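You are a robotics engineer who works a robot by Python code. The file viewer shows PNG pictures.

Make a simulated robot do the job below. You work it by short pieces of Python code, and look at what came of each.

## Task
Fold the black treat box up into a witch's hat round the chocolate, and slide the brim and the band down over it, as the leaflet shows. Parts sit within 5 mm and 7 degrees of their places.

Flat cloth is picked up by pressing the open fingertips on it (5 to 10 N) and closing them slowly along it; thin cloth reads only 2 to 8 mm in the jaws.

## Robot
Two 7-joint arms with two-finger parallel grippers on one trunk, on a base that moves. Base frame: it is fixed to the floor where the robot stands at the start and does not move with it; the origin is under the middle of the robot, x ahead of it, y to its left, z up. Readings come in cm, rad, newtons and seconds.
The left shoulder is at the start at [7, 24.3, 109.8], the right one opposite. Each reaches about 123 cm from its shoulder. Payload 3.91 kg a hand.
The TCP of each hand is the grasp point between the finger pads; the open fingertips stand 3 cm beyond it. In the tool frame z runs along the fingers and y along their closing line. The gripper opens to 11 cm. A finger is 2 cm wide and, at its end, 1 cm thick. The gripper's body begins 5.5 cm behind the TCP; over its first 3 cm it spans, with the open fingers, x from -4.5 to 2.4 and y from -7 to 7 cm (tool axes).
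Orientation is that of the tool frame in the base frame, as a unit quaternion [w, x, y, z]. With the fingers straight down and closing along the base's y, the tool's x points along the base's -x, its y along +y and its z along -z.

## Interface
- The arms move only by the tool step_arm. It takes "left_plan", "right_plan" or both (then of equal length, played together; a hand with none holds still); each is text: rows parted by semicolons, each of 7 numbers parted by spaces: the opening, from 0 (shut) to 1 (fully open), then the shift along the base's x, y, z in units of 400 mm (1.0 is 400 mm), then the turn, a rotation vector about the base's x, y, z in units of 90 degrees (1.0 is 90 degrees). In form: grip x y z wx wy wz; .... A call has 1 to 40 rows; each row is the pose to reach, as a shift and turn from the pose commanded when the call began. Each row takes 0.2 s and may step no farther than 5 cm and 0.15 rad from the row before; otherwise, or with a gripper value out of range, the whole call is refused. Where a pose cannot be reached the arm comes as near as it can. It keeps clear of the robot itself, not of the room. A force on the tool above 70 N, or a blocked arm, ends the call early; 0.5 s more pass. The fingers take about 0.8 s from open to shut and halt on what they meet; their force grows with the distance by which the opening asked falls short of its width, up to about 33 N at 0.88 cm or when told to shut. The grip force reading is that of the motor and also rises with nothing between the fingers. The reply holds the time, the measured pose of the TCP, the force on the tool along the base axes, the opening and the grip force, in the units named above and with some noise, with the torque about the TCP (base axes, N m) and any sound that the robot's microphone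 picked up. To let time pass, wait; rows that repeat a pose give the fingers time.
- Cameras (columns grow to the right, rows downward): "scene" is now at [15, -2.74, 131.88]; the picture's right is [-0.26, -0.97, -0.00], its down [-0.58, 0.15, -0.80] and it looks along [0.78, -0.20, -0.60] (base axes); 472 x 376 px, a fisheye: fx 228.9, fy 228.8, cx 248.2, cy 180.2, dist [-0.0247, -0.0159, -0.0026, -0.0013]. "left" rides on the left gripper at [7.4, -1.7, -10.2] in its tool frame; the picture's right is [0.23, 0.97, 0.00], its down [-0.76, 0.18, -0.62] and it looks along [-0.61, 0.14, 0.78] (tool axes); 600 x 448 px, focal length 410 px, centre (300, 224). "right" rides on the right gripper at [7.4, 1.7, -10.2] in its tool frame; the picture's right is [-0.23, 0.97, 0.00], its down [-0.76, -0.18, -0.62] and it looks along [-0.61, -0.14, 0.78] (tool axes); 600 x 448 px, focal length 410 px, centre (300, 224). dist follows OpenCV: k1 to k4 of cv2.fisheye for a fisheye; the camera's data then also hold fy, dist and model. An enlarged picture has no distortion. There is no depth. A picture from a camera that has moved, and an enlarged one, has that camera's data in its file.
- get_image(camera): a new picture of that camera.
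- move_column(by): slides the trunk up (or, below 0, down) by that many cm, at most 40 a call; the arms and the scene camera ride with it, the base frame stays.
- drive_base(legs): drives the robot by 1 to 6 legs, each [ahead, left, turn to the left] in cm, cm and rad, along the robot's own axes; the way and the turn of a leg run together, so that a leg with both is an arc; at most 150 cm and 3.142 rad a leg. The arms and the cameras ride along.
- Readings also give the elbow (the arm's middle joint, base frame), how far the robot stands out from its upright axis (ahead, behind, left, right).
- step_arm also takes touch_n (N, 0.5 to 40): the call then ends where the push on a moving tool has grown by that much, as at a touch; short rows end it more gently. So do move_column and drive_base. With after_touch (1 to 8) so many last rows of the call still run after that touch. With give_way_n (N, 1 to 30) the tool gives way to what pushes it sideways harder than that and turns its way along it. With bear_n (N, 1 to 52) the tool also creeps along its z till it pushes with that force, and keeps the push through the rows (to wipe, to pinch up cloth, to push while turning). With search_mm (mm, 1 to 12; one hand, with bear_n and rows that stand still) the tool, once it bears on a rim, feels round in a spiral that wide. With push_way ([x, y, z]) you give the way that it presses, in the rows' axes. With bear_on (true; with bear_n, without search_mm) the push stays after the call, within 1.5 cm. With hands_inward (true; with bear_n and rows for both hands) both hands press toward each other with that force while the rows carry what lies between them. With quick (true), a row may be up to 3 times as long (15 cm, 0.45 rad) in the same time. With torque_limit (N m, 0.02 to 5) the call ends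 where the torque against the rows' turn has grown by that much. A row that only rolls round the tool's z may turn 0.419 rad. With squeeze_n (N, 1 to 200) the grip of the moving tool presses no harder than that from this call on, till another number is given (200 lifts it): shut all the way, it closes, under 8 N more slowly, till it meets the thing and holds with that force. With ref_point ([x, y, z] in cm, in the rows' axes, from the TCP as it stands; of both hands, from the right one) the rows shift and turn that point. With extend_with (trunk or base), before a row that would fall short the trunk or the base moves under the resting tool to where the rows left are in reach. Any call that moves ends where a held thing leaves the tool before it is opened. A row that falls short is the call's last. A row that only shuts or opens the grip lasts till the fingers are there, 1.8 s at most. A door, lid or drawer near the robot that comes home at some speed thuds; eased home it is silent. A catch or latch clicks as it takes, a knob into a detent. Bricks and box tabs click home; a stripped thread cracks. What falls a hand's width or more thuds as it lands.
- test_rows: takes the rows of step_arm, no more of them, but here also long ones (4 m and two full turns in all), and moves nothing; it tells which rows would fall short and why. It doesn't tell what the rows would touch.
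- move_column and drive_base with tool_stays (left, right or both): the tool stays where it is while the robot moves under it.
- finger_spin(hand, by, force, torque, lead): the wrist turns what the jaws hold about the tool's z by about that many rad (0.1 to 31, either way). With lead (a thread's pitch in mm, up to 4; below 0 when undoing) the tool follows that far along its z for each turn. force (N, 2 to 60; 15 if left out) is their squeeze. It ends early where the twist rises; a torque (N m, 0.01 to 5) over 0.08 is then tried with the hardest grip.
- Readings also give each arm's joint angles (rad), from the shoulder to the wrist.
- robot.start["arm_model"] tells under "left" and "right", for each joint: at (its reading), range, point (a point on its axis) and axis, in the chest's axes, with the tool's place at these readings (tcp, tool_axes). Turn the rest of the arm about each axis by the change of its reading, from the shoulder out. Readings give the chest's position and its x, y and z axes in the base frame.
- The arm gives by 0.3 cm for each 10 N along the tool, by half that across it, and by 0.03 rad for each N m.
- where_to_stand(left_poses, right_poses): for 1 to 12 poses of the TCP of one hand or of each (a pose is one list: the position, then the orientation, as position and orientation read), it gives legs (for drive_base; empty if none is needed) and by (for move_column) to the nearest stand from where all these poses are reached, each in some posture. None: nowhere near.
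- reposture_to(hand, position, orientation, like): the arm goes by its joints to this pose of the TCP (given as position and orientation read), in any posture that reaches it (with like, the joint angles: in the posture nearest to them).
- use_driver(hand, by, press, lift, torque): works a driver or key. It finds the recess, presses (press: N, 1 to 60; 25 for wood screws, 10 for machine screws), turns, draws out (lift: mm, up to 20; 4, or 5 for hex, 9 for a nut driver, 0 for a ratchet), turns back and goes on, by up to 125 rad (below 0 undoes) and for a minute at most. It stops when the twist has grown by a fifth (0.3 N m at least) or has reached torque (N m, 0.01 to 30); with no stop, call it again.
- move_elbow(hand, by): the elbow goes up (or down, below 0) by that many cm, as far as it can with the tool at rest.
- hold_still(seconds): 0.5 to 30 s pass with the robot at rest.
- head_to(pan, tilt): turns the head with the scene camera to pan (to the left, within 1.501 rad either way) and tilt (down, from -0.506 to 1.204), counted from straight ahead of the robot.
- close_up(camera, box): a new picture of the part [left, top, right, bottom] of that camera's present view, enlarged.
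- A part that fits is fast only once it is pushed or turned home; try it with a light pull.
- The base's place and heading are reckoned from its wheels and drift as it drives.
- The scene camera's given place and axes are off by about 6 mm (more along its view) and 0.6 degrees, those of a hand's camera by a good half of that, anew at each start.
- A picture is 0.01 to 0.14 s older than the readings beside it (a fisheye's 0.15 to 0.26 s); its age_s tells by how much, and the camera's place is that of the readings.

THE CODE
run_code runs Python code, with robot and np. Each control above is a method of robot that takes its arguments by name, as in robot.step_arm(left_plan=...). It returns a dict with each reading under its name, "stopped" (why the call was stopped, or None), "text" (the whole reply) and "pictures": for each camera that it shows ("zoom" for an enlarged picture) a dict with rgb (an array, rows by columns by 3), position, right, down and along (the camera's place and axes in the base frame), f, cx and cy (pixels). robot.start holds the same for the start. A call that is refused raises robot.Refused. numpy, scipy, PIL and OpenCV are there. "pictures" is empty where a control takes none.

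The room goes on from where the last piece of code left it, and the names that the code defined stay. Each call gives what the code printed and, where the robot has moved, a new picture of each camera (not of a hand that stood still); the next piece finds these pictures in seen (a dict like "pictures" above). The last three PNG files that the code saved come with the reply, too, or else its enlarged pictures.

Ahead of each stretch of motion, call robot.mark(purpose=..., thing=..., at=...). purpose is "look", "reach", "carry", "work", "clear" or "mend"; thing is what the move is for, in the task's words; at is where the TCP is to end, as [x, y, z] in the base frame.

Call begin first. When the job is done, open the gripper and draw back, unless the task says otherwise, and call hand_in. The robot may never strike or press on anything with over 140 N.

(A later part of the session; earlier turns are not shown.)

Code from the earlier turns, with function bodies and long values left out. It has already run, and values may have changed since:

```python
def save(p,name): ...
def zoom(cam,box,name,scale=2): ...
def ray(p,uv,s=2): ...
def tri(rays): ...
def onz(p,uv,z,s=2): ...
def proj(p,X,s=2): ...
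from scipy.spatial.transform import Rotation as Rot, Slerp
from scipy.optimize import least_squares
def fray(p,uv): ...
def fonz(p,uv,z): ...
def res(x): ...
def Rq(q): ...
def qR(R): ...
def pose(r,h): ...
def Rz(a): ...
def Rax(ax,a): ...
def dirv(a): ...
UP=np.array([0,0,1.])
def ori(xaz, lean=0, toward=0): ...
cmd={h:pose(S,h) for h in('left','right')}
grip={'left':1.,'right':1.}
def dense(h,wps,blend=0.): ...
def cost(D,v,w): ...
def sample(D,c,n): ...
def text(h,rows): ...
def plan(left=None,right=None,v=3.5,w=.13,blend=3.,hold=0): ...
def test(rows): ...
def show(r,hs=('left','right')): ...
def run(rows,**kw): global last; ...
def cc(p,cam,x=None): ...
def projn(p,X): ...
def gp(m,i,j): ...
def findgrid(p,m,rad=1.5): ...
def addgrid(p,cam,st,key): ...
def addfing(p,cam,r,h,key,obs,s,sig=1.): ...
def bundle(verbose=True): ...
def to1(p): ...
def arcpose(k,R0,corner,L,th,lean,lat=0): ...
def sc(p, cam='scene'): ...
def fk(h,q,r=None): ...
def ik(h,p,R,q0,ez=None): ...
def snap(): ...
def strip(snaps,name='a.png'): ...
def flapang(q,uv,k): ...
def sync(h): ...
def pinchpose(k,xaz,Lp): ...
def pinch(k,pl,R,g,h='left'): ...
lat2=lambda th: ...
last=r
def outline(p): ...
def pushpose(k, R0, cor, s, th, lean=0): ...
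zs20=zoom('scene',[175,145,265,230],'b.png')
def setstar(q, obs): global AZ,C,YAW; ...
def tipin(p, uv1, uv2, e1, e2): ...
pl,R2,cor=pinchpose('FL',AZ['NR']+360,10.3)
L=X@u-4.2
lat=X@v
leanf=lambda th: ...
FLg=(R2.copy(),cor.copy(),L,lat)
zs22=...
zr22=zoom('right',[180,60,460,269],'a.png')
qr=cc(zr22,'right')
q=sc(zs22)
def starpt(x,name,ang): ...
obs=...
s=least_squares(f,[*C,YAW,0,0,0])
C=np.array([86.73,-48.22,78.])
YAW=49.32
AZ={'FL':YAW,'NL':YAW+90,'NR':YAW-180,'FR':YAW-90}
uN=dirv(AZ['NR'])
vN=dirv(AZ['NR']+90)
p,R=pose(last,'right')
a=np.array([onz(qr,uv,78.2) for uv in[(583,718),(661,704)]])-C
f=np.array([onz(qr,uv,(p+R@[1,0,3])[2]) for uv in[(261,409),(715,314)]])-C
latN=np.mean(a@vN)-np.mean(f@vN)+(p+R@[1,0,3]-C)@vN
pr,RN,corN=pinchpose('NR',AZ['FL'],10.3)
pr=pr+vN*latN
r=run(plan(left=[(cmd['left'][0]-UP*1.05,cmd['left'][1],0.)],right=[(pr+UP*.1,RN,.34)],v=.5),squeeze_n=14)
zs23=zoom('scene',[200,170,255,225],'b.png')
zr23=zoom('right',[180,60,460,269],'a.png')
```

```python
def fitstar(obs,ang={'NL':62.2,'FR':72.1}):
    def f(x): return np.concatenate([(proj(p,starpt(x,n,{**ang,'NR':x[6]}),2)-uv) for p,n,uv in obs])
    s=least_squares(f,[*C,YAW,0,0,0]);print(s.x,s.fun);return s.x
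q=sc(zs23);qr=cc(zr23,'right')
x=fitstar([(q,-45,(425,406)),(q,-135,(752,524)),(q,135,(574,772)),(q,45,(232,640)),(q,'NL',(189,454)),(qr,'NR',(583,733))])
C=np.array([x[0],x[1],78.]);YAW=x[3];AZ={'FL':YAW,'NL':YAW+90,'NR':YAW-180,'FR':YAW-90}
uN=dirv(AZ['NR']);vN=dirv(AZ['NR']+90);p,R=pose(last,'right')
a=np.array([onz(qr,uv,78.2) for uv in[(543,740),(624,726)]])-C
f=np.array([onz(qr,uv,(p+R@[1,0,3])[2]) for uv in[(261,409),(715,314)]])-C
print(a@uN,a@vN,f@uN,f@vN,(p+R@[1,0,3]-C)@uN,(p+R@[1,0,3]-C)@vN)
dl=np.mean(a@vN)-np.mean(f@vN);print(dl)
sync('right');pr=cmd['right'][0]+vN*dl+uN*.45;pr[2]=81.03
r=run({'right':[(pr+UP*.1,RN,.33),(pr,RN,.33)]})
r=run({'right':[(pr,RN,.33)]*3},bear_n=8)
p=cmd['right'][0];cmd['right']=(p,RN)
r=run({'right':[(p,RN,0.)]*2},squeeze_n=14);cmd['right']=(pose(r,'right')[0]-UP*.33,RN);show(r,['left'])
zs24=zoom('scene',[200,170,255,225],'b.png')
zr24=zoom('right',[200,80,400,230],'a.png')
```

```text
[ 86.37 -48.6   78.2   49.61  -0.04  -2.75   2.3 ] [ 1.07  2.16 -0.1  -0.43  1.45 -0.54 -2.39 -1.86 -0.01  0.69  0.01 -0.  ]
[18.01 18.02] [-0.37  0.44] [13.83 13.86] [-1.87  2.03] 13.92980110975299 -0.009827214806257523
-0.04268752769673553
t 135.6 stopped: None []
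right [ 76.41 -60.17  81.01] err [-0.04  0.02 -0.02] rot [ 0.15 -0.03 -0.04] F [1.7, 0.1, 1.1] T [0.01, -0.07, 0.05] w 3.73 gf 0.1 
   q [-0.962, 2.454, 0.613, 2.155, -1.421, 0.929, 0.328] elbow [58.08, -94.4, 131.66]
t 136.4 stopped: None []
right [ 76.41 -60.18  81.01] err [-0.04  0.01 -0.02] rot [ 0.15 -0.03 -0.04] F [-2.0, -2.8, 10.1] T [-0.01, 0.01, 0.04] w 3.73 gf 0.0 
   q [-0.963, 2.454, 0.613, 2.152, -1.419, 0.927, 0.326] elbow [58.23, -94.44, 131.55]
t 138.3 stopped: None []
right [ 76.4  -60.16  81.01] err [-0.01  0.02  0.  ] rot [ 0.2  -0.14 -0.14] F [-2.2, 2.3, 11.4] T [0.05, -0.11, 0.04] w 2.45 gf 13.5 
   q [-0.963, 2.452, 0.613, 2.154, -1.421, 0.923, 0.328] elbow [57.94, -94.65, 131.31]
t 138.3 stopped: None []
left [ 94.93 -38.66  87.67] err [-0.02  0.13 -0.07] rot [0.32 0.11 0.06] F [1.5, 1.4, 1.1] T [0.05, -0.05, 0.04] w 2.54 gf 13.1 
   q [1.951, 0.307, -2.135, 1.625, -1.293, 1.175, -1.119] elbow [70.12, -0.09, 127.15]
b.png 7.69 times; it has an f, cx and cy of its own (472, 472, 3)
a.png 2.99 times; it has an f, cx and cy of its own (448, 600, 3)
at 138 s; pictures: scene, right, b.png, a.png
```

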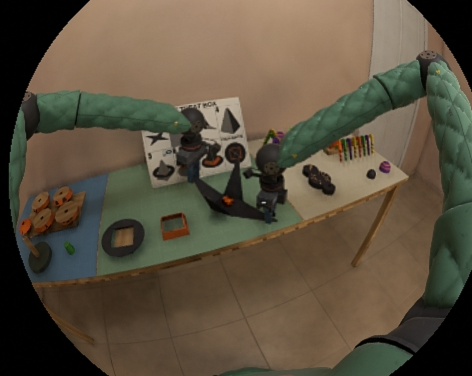

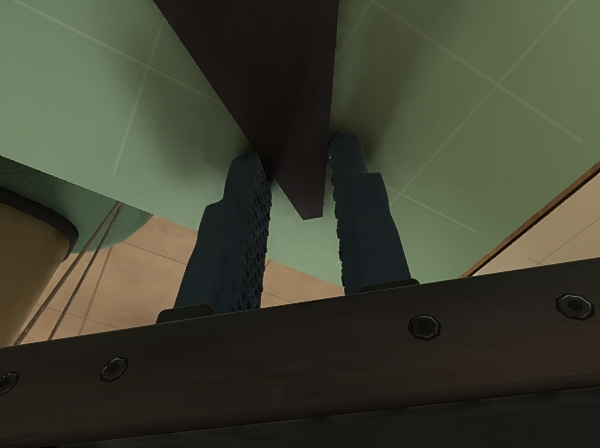

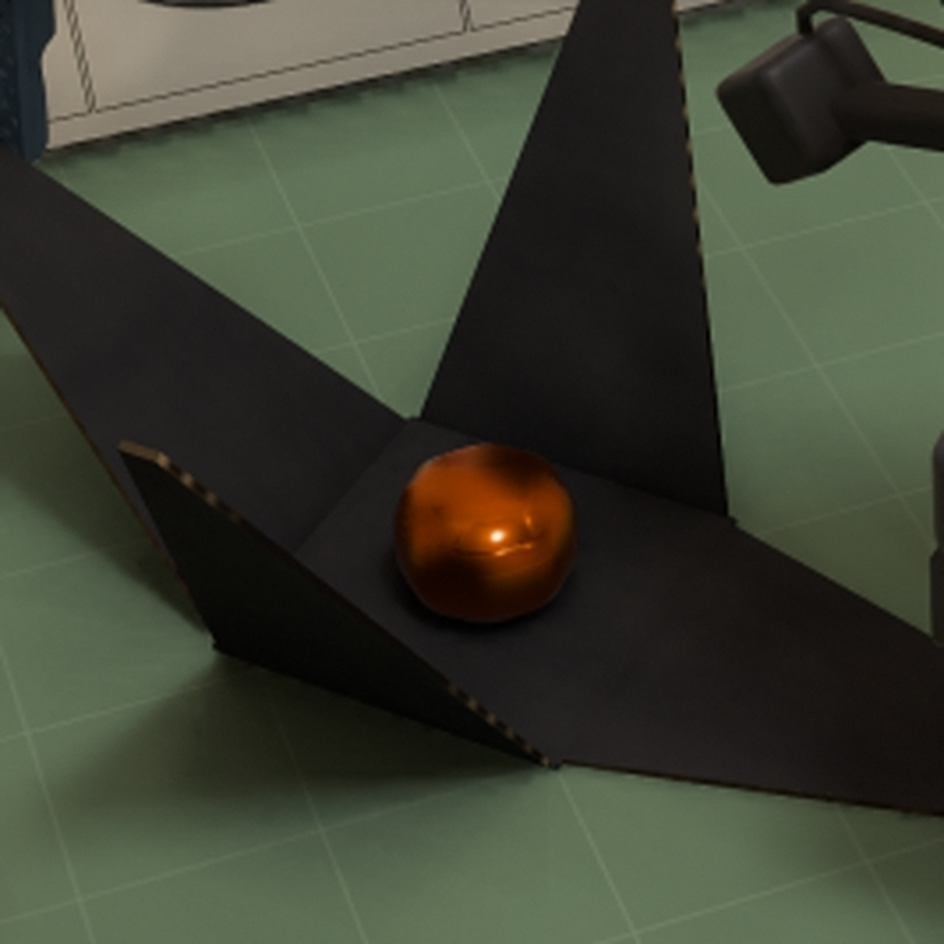

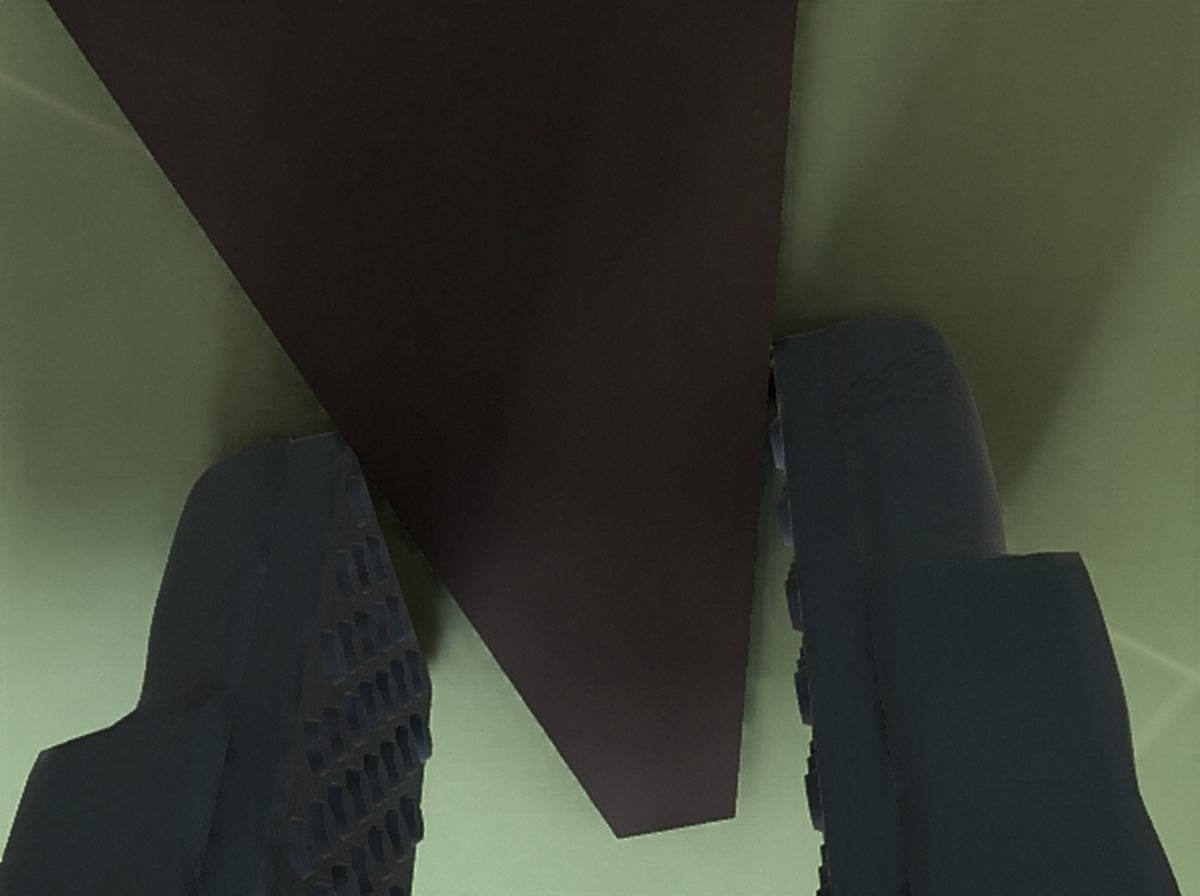

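```python
q=sc(zs24);qr=cc(zr24,'right')
x=fitstar([(q,-45,(408,417)),(q,-135,(737,521)),(q,135,(557,766)),(q,45,(214,646)),(q,'NL',(141,449)),(qr,'NR',(677,828))])
C=np.array([x[0],x[1],78.]);YAW=x[3];AZ={'FL':YAW,'NL':YAW+90,'NR':YAW-180,'FR':YAW-90}
uN=dirv(AZ['NR']);vN=dirv(AZ['NR']+90);u=-uN;v=-vN
X=onz(q,(486,533),79.75)-C;print('choc',X@u,X@v)
corN[2]=2.88;X=pose(last,'right')[0]+RN@corN-C;LN=X@uN-4.2;latN=X@vN;print(LN,latN,X[2])
p,R=pose(last,'left');X=p+R@cor-C;print('left',np.hypot(X@u-4.2,X[2]-.12),np.degrees(np.arctan2(X[2]-.12,X@u-4.2)),X@v)
leanf=lambda th:np.interp(th,[0,12,24,41],[0,8.4,12,8])
rows={'right':[(*arcpose('NR',RN,corN,LN+np.interp(th,[0,5,45],[0,.02,.05]),th,leanf(th),latN-.04),0.) for th in(.3,1.1,2.2,3.5,5.,7,9,11,13,15.5,18,21,24,27,30.5,34,38,41)]}
t=test(rows)
if 'every row' in t['text']:
    robot.mark(purpose='work',thing='fourth flap of the treat box',at=list(rows['right'][-1][0]))
    r=run(rows);show(r,['left'])
    zs25=zoom('scene',[180,140,280,230],'b.png')
    zr25=zoom('right',[200,80,400,230],'a.png')
```

```text
[ 86.74 -48.27  77.89  49.67  -0.13   0.01   0.87] [ 2.46  0.76 -3.51 -1.85 -0.25 -0.35  0.67  0.88  0.98  0.1  -0.28  0.01]
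choc -0.3570336582805505 0.1450002646087301
10.681179600456918 -0.18297351330534492 0.08912173447892258
left 10.147249154819868 40.733513018022876 0.0023726537679462593
18 rows: every row is in reach
t 141.5 stopped: stopped in row 14 (right hand): the held thing left the tool; the commanded pose is now the measured one []
right [ 77.59 -59.03  85.93] err [-0.69 -1.15 -2.19] rot [-2.57  2.11 -0.26] F [0.2, 0.1, -0.3] T [-0.02, -0.02, 0.0] w 0.61 gf 0.0 
   q [-0.956, 2.513, 0.703, 2.08, -1.246, 1.18, 0.267] elbow [59.22, -91.36, 133.37]
t 141.5 stopped: stopped in row 14 (right hand): the held thing left the tool; the commanded pose is now the measured one []
left [ 94.88 -38.69  87.67] err [-0.07  0.1  -0.07] rot [0.16 0.16 0.16] F [0.0, -0.5, -1.6] T [0.01, 0.0, -0.05] w 2.53 gf 12.5 
   q [1.951, 0.307, -2.133, 1.627, -1.293, 1.173, -1.117] elbow [70.12, -0.09, 127.15]
b.png 4.53 times; it has an f, cx and cy of its own (472, 472, 3)
a.png 2.99 times; it has an f, cx and cy of its own (448, 600, 3)
at 142 s; pictures: scene, right, b.png, a.png
```

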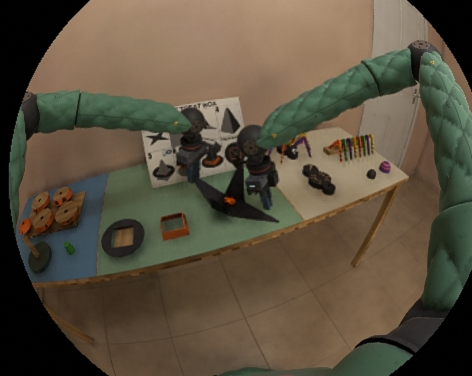

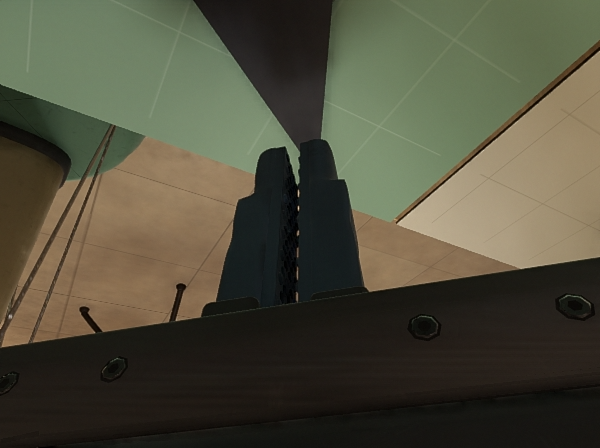

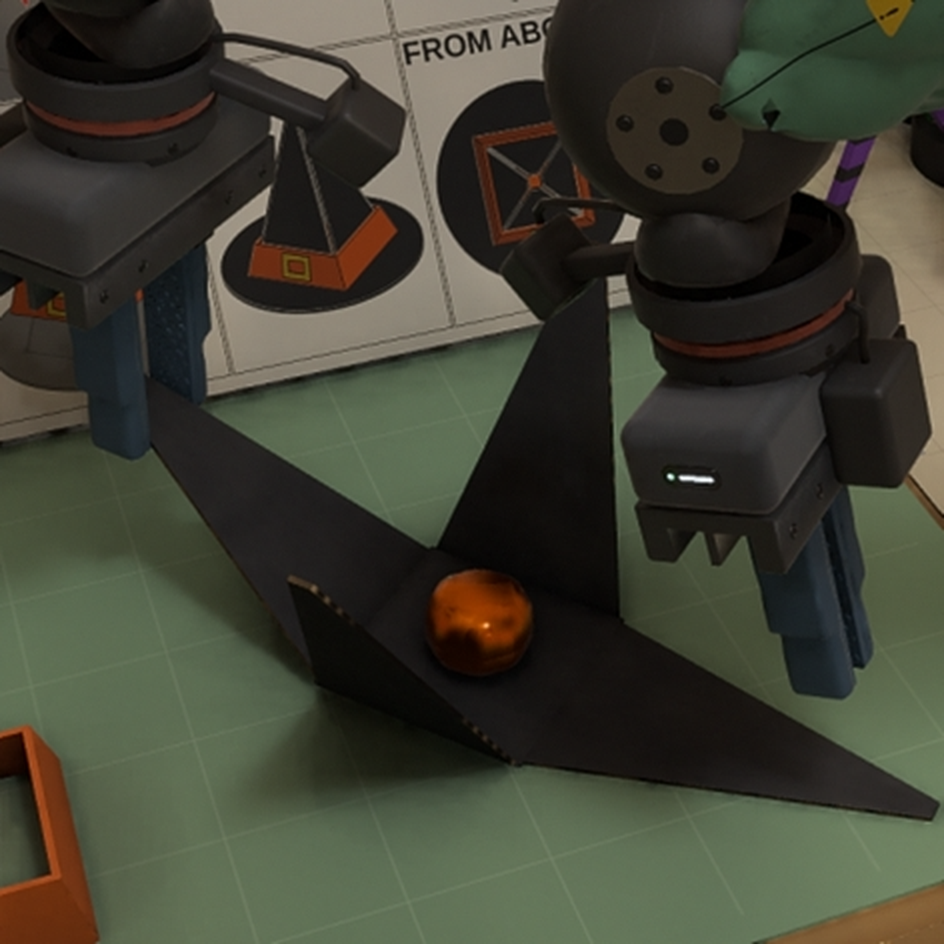

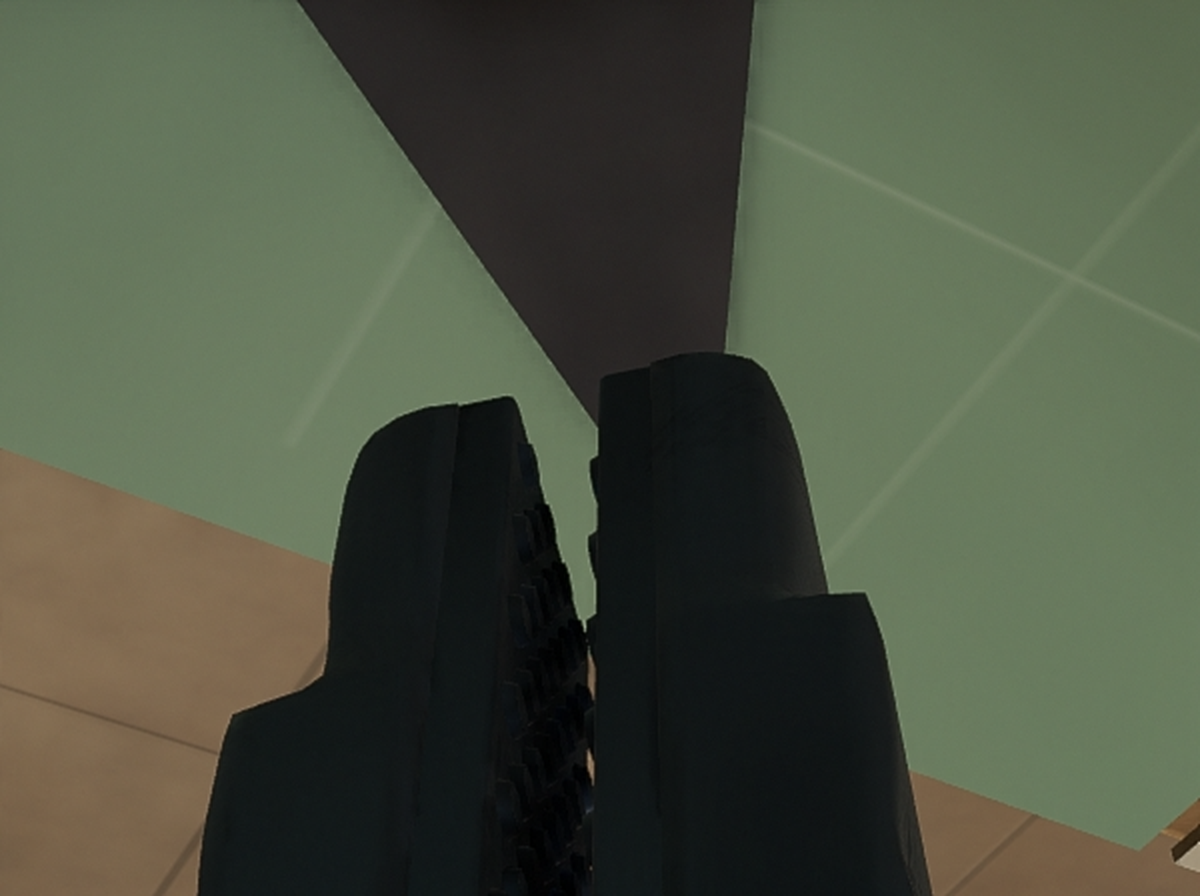

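```python
grip['right']=.04
Rp=ori(AZ['FL']);ph2=C+uN*13.5+UP*3.2
robot.mark(purpose='mend',thing='treat box (hold it down)',at=list(ph2))
r=run(plan(right=[(ph2+UP*.1,Rp,.1)],v=1.8))
r=run({'right':[(ph2,Rp,.1)]*4},bear_n=14,bear_on=True);show(r,['left'])
zs26=zoom('scene',[200,170,255,225],'b.png')
zr26=zoom('right',[180,60,460,269],'a.png')
```

```text
t 143.3 stopped: None []
right [ 77.84 -58.39  81.34] err [-0.16  0.17  0.04] rot [-0.05  0.1  -0.12] F [0.5, 0.7, -0.3] T [-0.02, -0.02, -0.01] w 1.13 gf 0.1 
   q [-1.007, 2.442, 0.681, 2.135, -1.443, 0.941, 0.339] elbow [58.77, -94.75, 130.21]
t 144.3 stopped: None []
right [ 77.85 -58.42  81.28] err [-0.15  0.14  0.08] rot [-0.05  0.1  -0.12] F [-1.4, -1.5, 15.8] T [-0.03, 0.0, 0.0] w 1.13 gf 0.1 
   q [-1.011, 2.445, 0.681, 2.129, -1.443, 0.937, 0.337] elbow [59.03, -94.34, 129.9]
t 144.3 stopped: None []
left [ 94.83 -38.8   87.88] err [-0.12 -0.01  0.14] rot [0.16 0.16 0.16] F [-0.5, -0.9, 0.2] T [0.0, 0.0, 0.02] w 2.53 gf 12.0 
   q [1.95, 0.305, -2.135, 1.623, -1.293, 1.173, -1.119] elbow [70.41, 0.12, 127.21]
b.png 7.69 times; it has an f, cx and cy of its own (472, 472, 3)
a.png 2.14 times; it has an f, cx and cy of its own (448, 600, 3)
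at 144 s; pictures: scene, right, b.png, a.png
```

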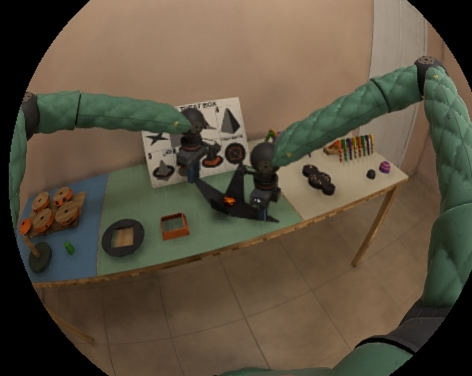

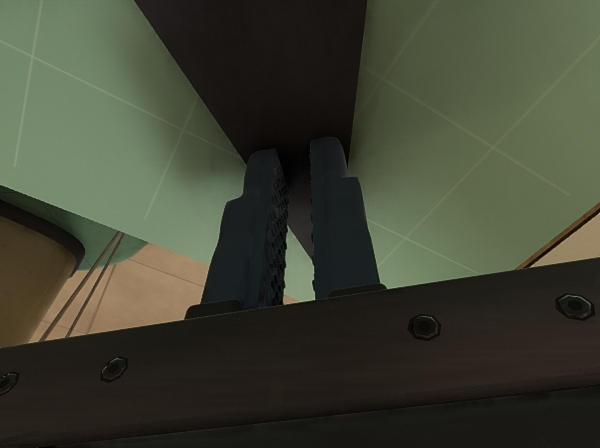

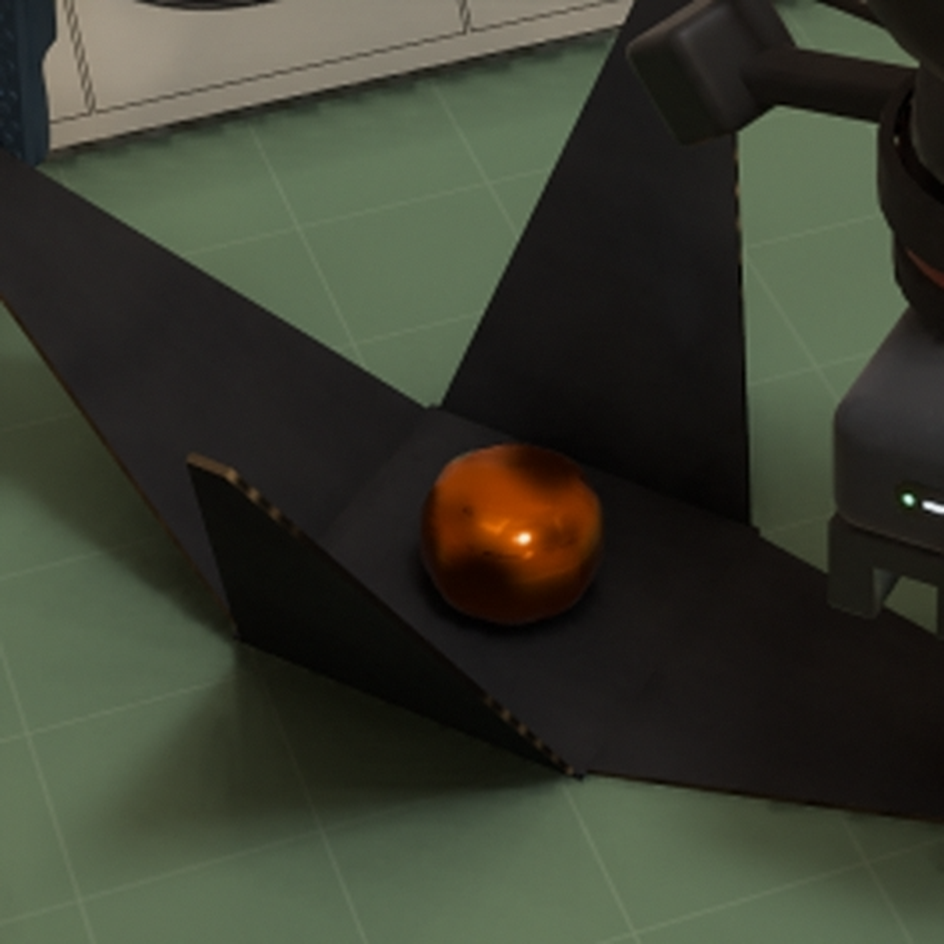

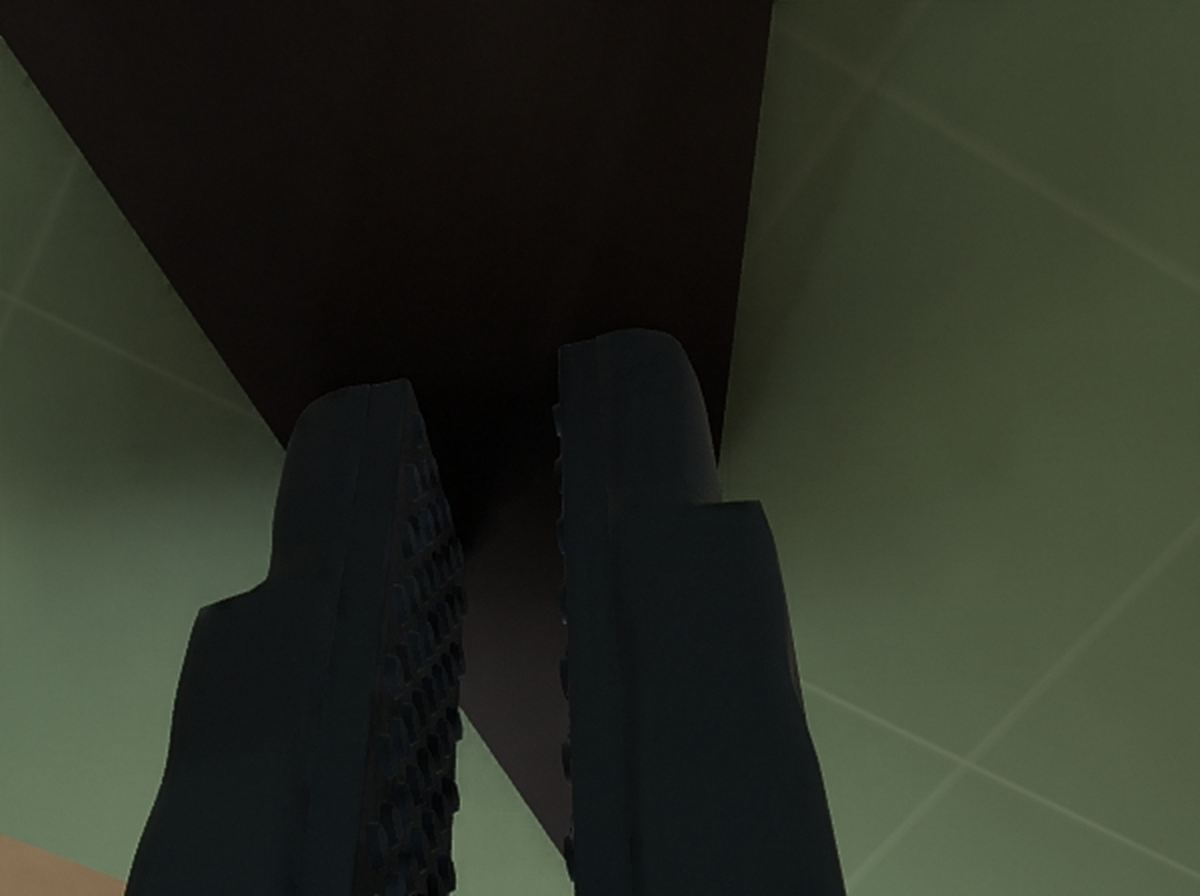

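```python
def chocoff(p,q,x):
    c=outline(p);rs=[ray(q,a,1) for a in c];R=Rz(x[3])@Rot.from_rotvec(np.radians([x[4],x[5],0])).as_matrix()
    f=lambda y:[np.linalg.norm(np.cross(x[:3]+R@[y[0],y[1],1.75]-o,d))-y[2] for o,d in rs]
    return least_squares(f,[0,0,1.97],loss='soft_l1',f_scale=.03).x
print('before',chocoff(zs24,sc(zs24),x))
q=sc(zs26)
x=fitstar([(q,-45,(432,404)),(q,-135,(760,528)),(q,135,(583,776)),(q,45,(236,638)),(q,'NL',(210,465)),(sc(zs25),'NR',(937,811))])
print('now',chocoff(zs26,q,x))
C=np.array([x[0],x[1],78.]);YAW=x[3];AZ={'FL':YAW,'NL':YAW+90,'NR':YAW-180,'FR':YAW-90}
uN=dirv(AZ['NR']);vN=dirv(AZ['NR']+90);u=-uN;v=-vN
p,R=pose(last,'left');X=p+R@cor-C;print('left',np.hypot(X@u-4.2,X[2]-.12),np.degrees(np.arctan2(X[2]-.12,X@u-4.2)),X@v)
q=sc(zs20);x0=fitstar([(q,-45,(494,528)),(q,-135,(702,594)),(q,135,(583,751)),(q,45,(361,675)),(q,'NL',(315,546)),(q,'FR',(639,183))]);print('at first',chocoff(zs20,q,x0))
```

```text
before [-0.28  0.01  1.96]
[ 86.23 -48.73  78.3   49.58  -0.37  -4.14   4.03] [ 0.58  1.37 -1.49 -0.74 -0.39  0.47  0.46 -1.46 -0.06  0.25  1.44  0.17]
now [-0.22 -0.    1.97]
left 10.666107801627573 39.841973396446235 -0.09350685916279818
[ 87.24 -47.4   78.05  49.67  -0.04  -0.53   0.  ] [-1.56 -0.68 -1.44  0.19  0.9   1.55  2.53 -0.5  -0.82 -0.53  0.36 -0.03]
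at first [-17.07 -16.12  38.18]
at 144 s; pictures: none, as the robot has not moved
```

```python
sync('left');R2,cor,_,_=FLg
leanf=lambda th:np.interp(th,[40,50,115],[2.5,5,12])
rows=plan(left=[arcpose('FL',R2,cor,np.interp(th,[40,50,90],[10.65,10.22,10.3]),th,leanf(th),-.05) for th in range(43,116,4)],v=1.1,blend=0)
for i in range(0,len(rows['left']),3):
    p,R,_=rows['left'][i];c=p+R@[8.3,-1.9,-11.3]-C;print(round(c@u,1),round(c[2],1),end=' | ')
p,R=pose(last,'right');c=p+R@[8.3,1.9,-11.3]-C;print('right cam',c@u,c[2],(p-C)@u)
leanf=lambda th:np.interp(th,[40,55,115],[2.5,0,-27])
rows=plan(left=[arcpose('FL',R2,cor,np.interp(th,[40,50,90],[10.65,10.22,10.3]),th,leanf(th),-.05) for th in range(43,116,4)],v=1.,blend=0)
for i in range(0,len(rows['left']),3):
    p,R,_=rows['left'][i];c=p+R@[8.3,-1.9,-11.3]-C;print(round(c@u,1),round(c[2],1),end=' | ')
t=test(rows)
if 'every row' in t['text']:
    robot.mark(purpose='work',thing='third flap of the treat box',at=list(rows['left'][-1][0]))
    r=run(rows,squeeze_n=8);show(r,['right'])
    zs27=zoom('scene',[180,140,280,230],'b.png')
    zl27=zoom('left',[150,40,450,264],'a.png')
```

```text
3.4 20.5 | 0.4 21.7 | -2.8 22.7 | -6.2 22.7 | -9.6 21.8 | right cam -4.491063786933383 14.56331283386632 -12.81016179264763
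3.6 20.7 | 2.1 22.7 | 1.3 24.9 | 0.3 26.0 | -0.6 25.7 | 15 rows: every row is in reach
t 146.7 stopped: stopped in row 9 (left hand): the held thing left the tool; the commanded pose is now the measured one []
left [ 90.77 -43.56  90.82] err [3.2  3.68 1.16] rot [10.78 -8.97  0.15] F [0.2, 0.5, -0.6] T [0.03, 0.01, -0.02] w 1.03 gf 0.1 
   q [1.897, 0.346, -1.997, 1.639, -1.1, 1.173, -1.168] elbow [70.24, 1.79, 124.69]
t 146.7 stopped: stopped in row 9 (left hand): the held thing left the tool; the commanded pose is now the measured one []
right [ 77.85 -58.41  81.29] err [0.   0.01 0.01] rot [ 0.05 -0.1   0.1 ] F [-2.1, 0.0, 12.9] T [0.03, 0.01, -0.03] w 1.13 gf 0.1 
   q [-1.009, 2.445, 0.679, 2.129, -1.443, 0.935, 0.335] elbow [58.82, -94.39, 130.1]
b.png 4.53 times; it has an f, cx and cy of its own (472, 472, 3)
a.png 2.00 times; it has an f, cx and cy of its own (448, 600, 3)
at 147 s; pictures: scene, left, b.png, a.png
```

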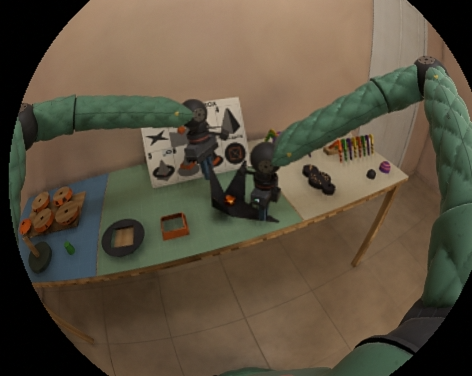

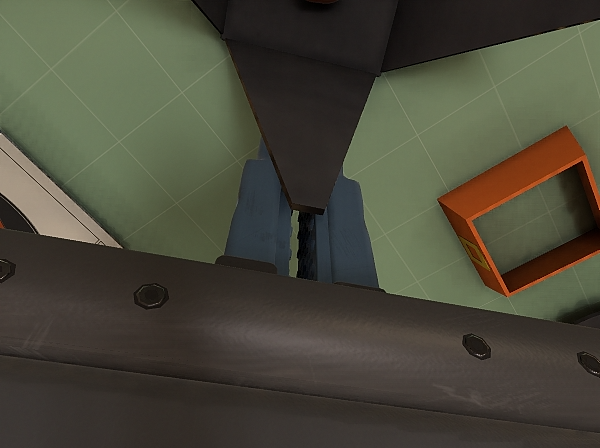

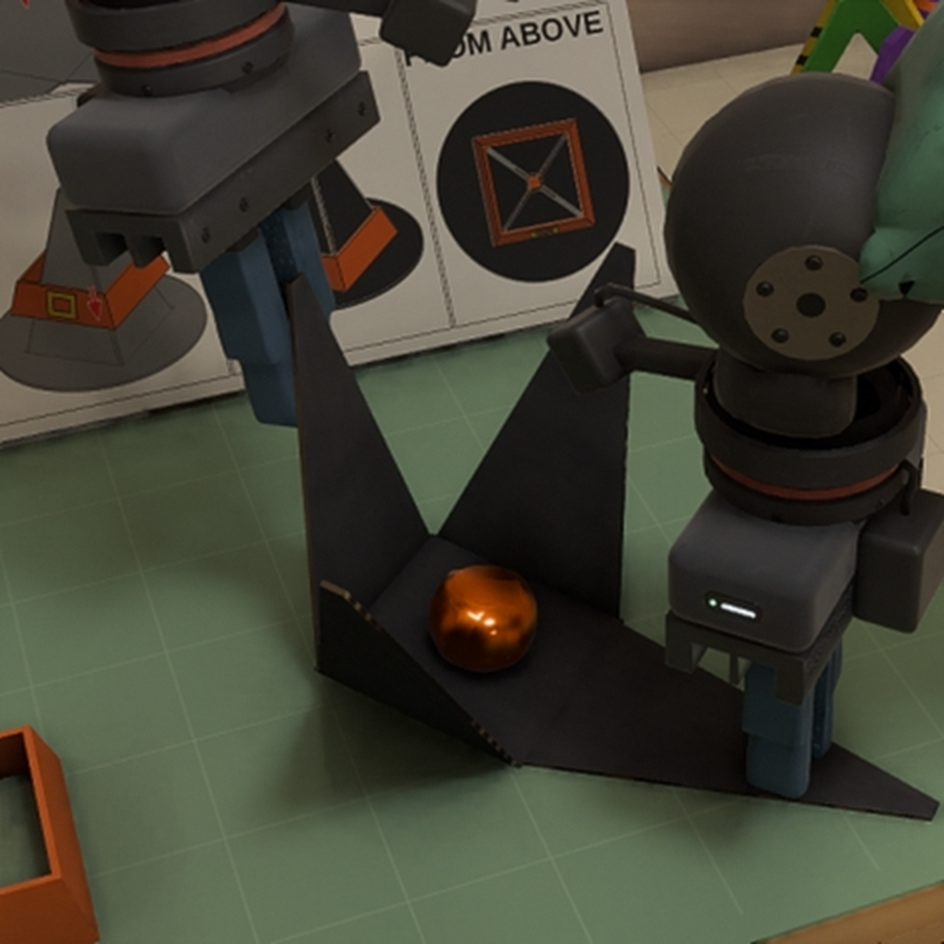

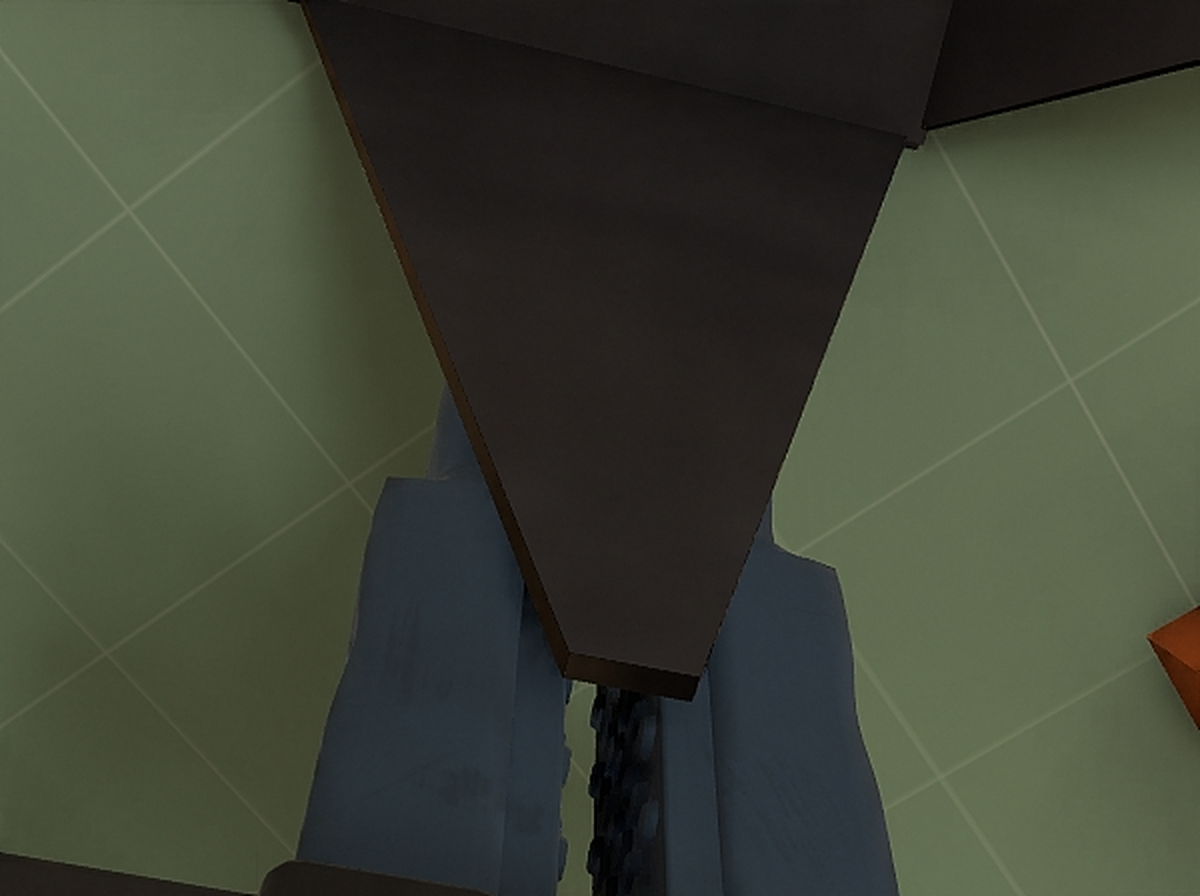

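```python
R0=ori(AZ['NR']+360);c3=np.array([1,0,3.]);grip['left']=.03
p,R=cmd['left'];X=p+R@c3-C;th0=np.degrees(np.arctan2(X[2]-.1,X@u-4.2));s0=np.hypot(X@u-4.2,X[2]-.1);print(th0,s0)
rows=plan(left=[pushpose('FL',R0,c3,np.interp(th,[th0,95,117],[s0,8.8,7.8]),th,np.interp(th,[th0,117],[-10.5,-32])) for th in np.linspace(th0+2,117,10)],v=.9,blend=0)
robot.mark(purpose='work',thing='third flap of the treat box',at=list(rows['left'][-1][0]))
r=run(rows)
zs28=zoom('scene',[185,150,270,230],'b.png')
```

```text
83.39976829456172 10.018124188031711
t 149.1 stopped: None []
left [ 88.41 -46.38  87.13] err [ 0.12 -0.08  0.02] rot [ 0.17  0.04 -0.07] F [0.4, 0.2, 0.7] T [0.01, 0.0, 0.02] w 0.41 gf 0.1 
   q [1.705, 0.403, -1.861, 1.606, -0.906, 1.124, -1.3] elbow [71.57, 4.71, 115.38]
b.png 5.34 times; it has an f, cx and cy of its own (472, 472, 3)
at 149 s; pictures: scene, left, b.png
```

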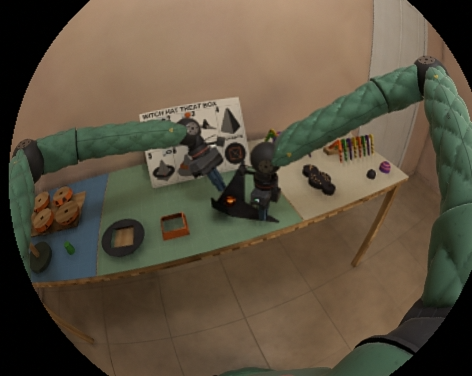

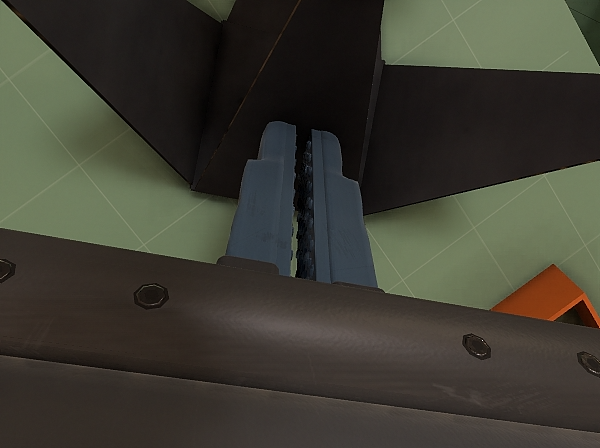

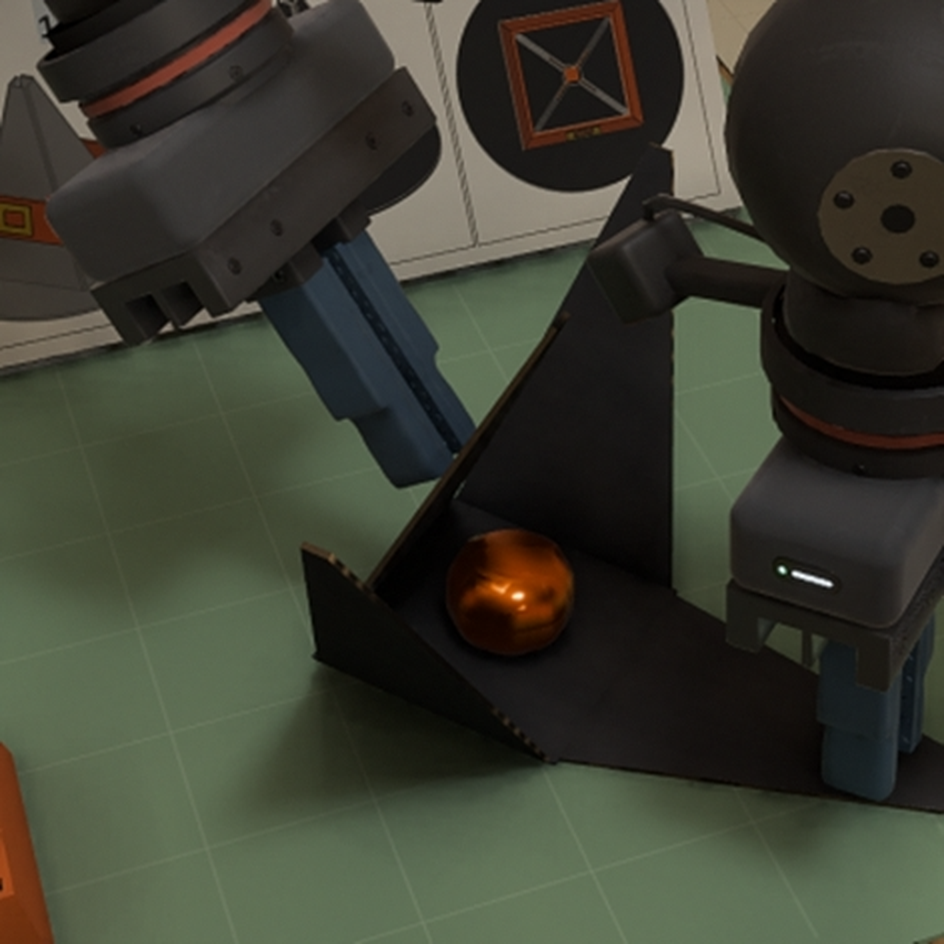

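```python
r=robot.hold_still(seconds=6);last=r
Rcl=ori(AZ['NR']+360,58,AZ['NR']);cl=np.array([-1,0,3.])
def lowpose(rr,z,lean,lat=0):
    R=ori(AZ['NR']+360,lean,AZ['NR']);return C+u*rr+UP*z+v*lat-R@cl,R
rows=plan(left=[(*pushpose('FL',R0,c3,7.3,95,-36),.03),(*pushpose('FL',R0,c3,6.8,72,-42),.1),(*lowpose(8.5,2.5,50,.3),.9),(*lowpose(6.5,.5,56,.3),1.),(*lowpose(3.2,.3,58,.3),1.)],v=1.5,blend=1.2)
t=test(rows)
if 'every row' in t['text']:
    robot.mark(purpose='reach',thing="treat box (its floor)",at=list(lowpose(2.8,0,58)[0]))
    r=run(rows)
    zs29=zoom('scene',[175,145,270,235],'b.png')
    zl29=zoom('left',[60,0,540,358],'a.png')
```

```text
13 rows: every row is in reach
t 158.1 stopped: None []
left [ 89.23 -44.49  80.72] err [-0.15  0.07 -0.02] rot [ 0.23  0.09 -0.09] F [-0.3, -0.4, 0.1] T [0.03, -0.01, 0.02] w 10.99 gf 0.0 
   q [1.443, 0.456, -1.717, 1.459, -0.623, 1.194, -1.595] elbow [70.12, 7.42, 102.75]
b.png 4.71 times; it has an f, cx and cy of its own (472, 472, 3)
a.png 1.25 times; it has an f, cx and cy of its own (448, 600, 3)
at 158 s; pictures: scene, left, b.png, a.png
```

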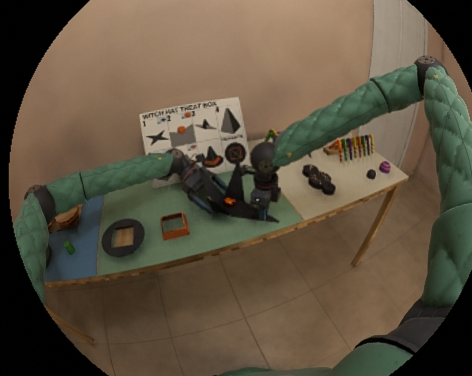

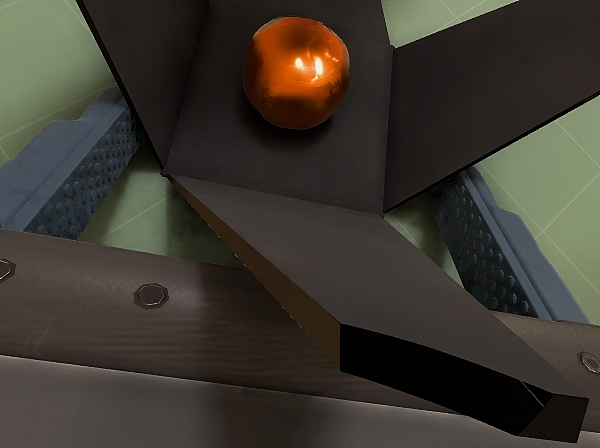

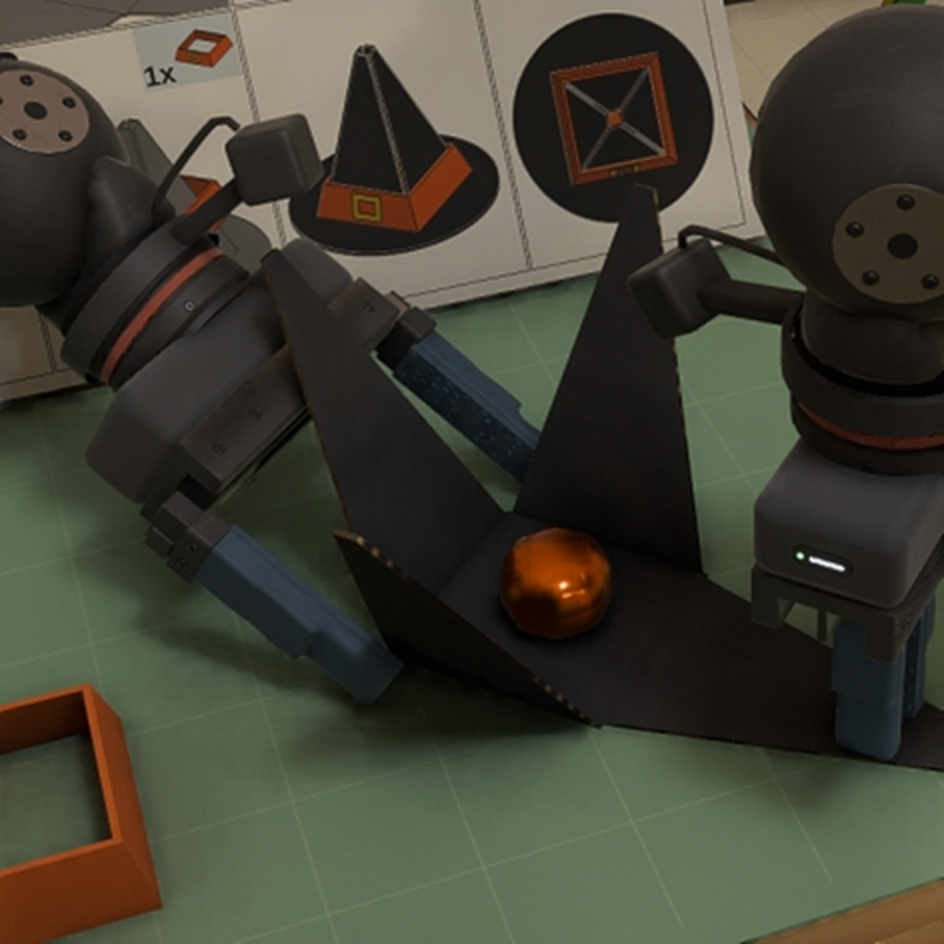

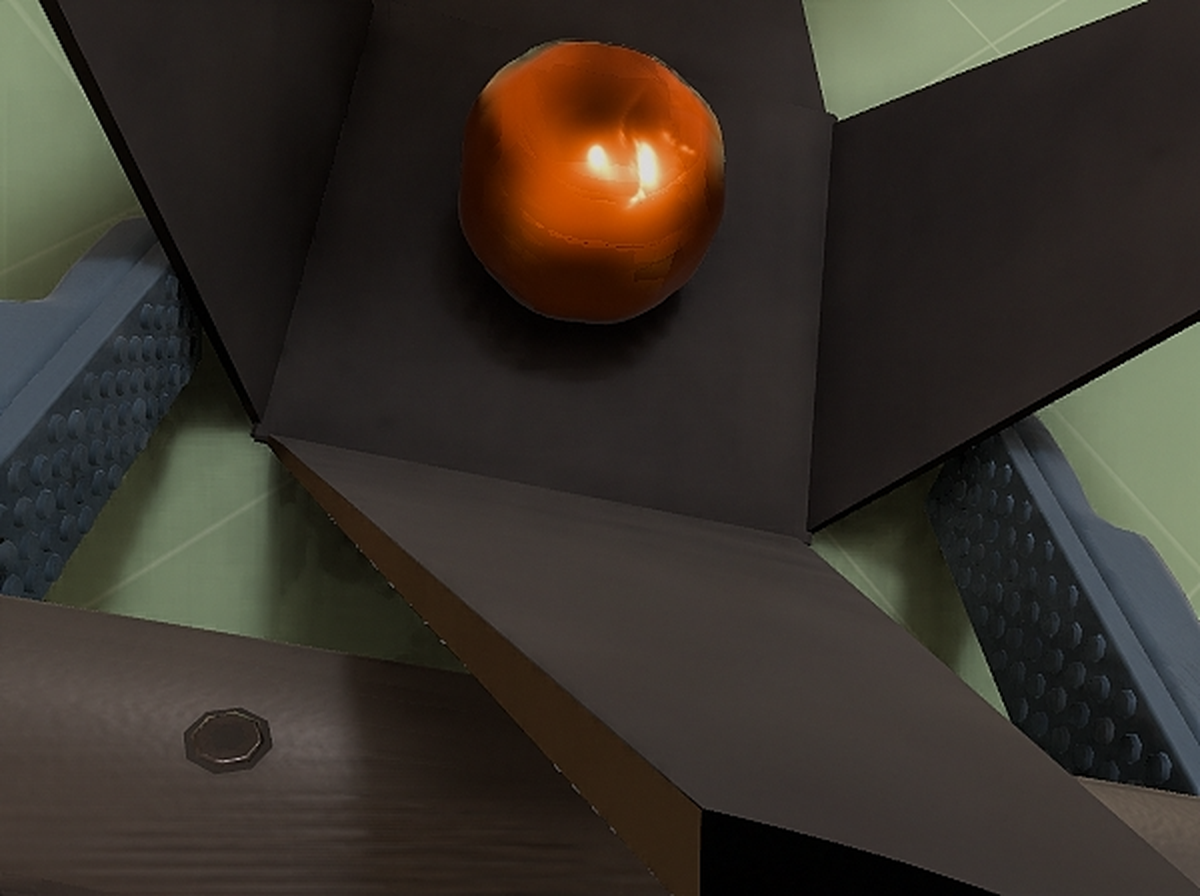

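```python
q=sc(zs29);ql=cc(zl29,'left')
setstar(q,[(-135,5.94,(708,575)),(135,5.94,(600,726)),(-45,5.94,(251,435),ql),(45,5.94,(812,544),ql),(135,5.94,(837,115),ql),(180,18.2,(937,811),sc(zs25))])
u=dirv(AZ['FL']);v=dirv(AZ['NL']);uN=-u;vN=-v
print(flapang(q,(346,536),'NL'),flapang(q,(645,187),'FR'),flapang(q,(268,256),'FL'),chocoff(zl29,ql,np.r_[C,YAW,0,0]))
sync('left');pcl=lowpose(2.9,0,58)[0]
r=run({'left':[(pcl+UP*.15,Rcl,.95),(pcl,Rcl,.88),(pcl,Rcl,.84)]})
r=run({'left':[(pcl,Rcl,.84)]*3},bear_n=4,push_way=[0,0,-1])
p=cmd['left'][0];cmd['left']=(p,Rcl)
robot.mark(purpose='work',thing='treat box (clamp its floor)',at=list(p))
r=run({'left':[(p,Rcl,.72)]*2},squeeze_n=9);show(r,['right'])
zs30=zoom('scene',[175,145,270,235],'b.png')
zl30=zoom('left',[60,0,540,358],'a.png')
```

```text
star [ 86.31 -48.73  78.  ] 48.86980132759117 [ 0.15 -0.06  0.17  0.03 -0.18 -0.05 -0.04 -0.02 -0.1   0.07  0.01  0.03]
(61.1, 0.19) (74.7, 0.1) (63.5, 0.23) [-0.02 -0.26  1.95]
t 159.7 stopped: None []
left [ 89.58 -45.04  80.36] err [ 0.04 -0.01 -0.08] rot [-0.06  0.13  0.17] F [-0.7, -0.8, 0.9] T [-0.07, -0.02, -0.05] w 9.22 gf 0.6 
   q [1.435, 0.447, -1.712, 1.445, -0.623, 1.192, -1.597] elbow [70.45, 6.91, 102.09]
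t 160.5 stopped: None []
left [ 89.58 -45.04  80.35] err [ 0.04 -0.01 -0.09] rot [-0.27  0.21  0.15] F [0.0, 1.9, 6.5] T [-0.09, 0.06, -0.07] w 9.22 gf 0.0 
   q [1.433, 0.447, -1.71, 1.445, -0.623, 1.192, -1.597] elbow [70.45, 6.91, 102.09]
t 161.7 stopped: None []
left [ 89.72 -45.07  80.43] err [ 0.14 -0.03  0.08] rot [-0.31  0.3   0.13] F [-0.5, 0.7, 5.5] T [-0.11, 0.06, 0.02] w 8.56 gf 5.2 
   q [1.431, 0.445, -1.709, 1.44, -0.62, 1.197, -1.602] elbow [70.4, 6.46, 102.22]
t 161.7 stopped: None []
right [ 78.03 -58.46  81.12] err [ 0.18 -0.04 -0.16] rot [ 0.05 -0.1  -0.1 ] F [0.8, -1.4, 15.8] T [-0.05, 0.01, -0.04] w 1.12 gf 0.1 
   q [-1.009, 2.447, 0.677, 2.129, -1.442, 0.934, 0.337] elbow [58.82, -94.39, 130.1]
b.png 4.71 times; it has an f, cx and cy of its own (472, 472, 3)
a.png 1.25 times; it has an f, cx and cy of its own (448, 600, 3)
at 162 s; pictures: scene, left, b.png, a.png
```

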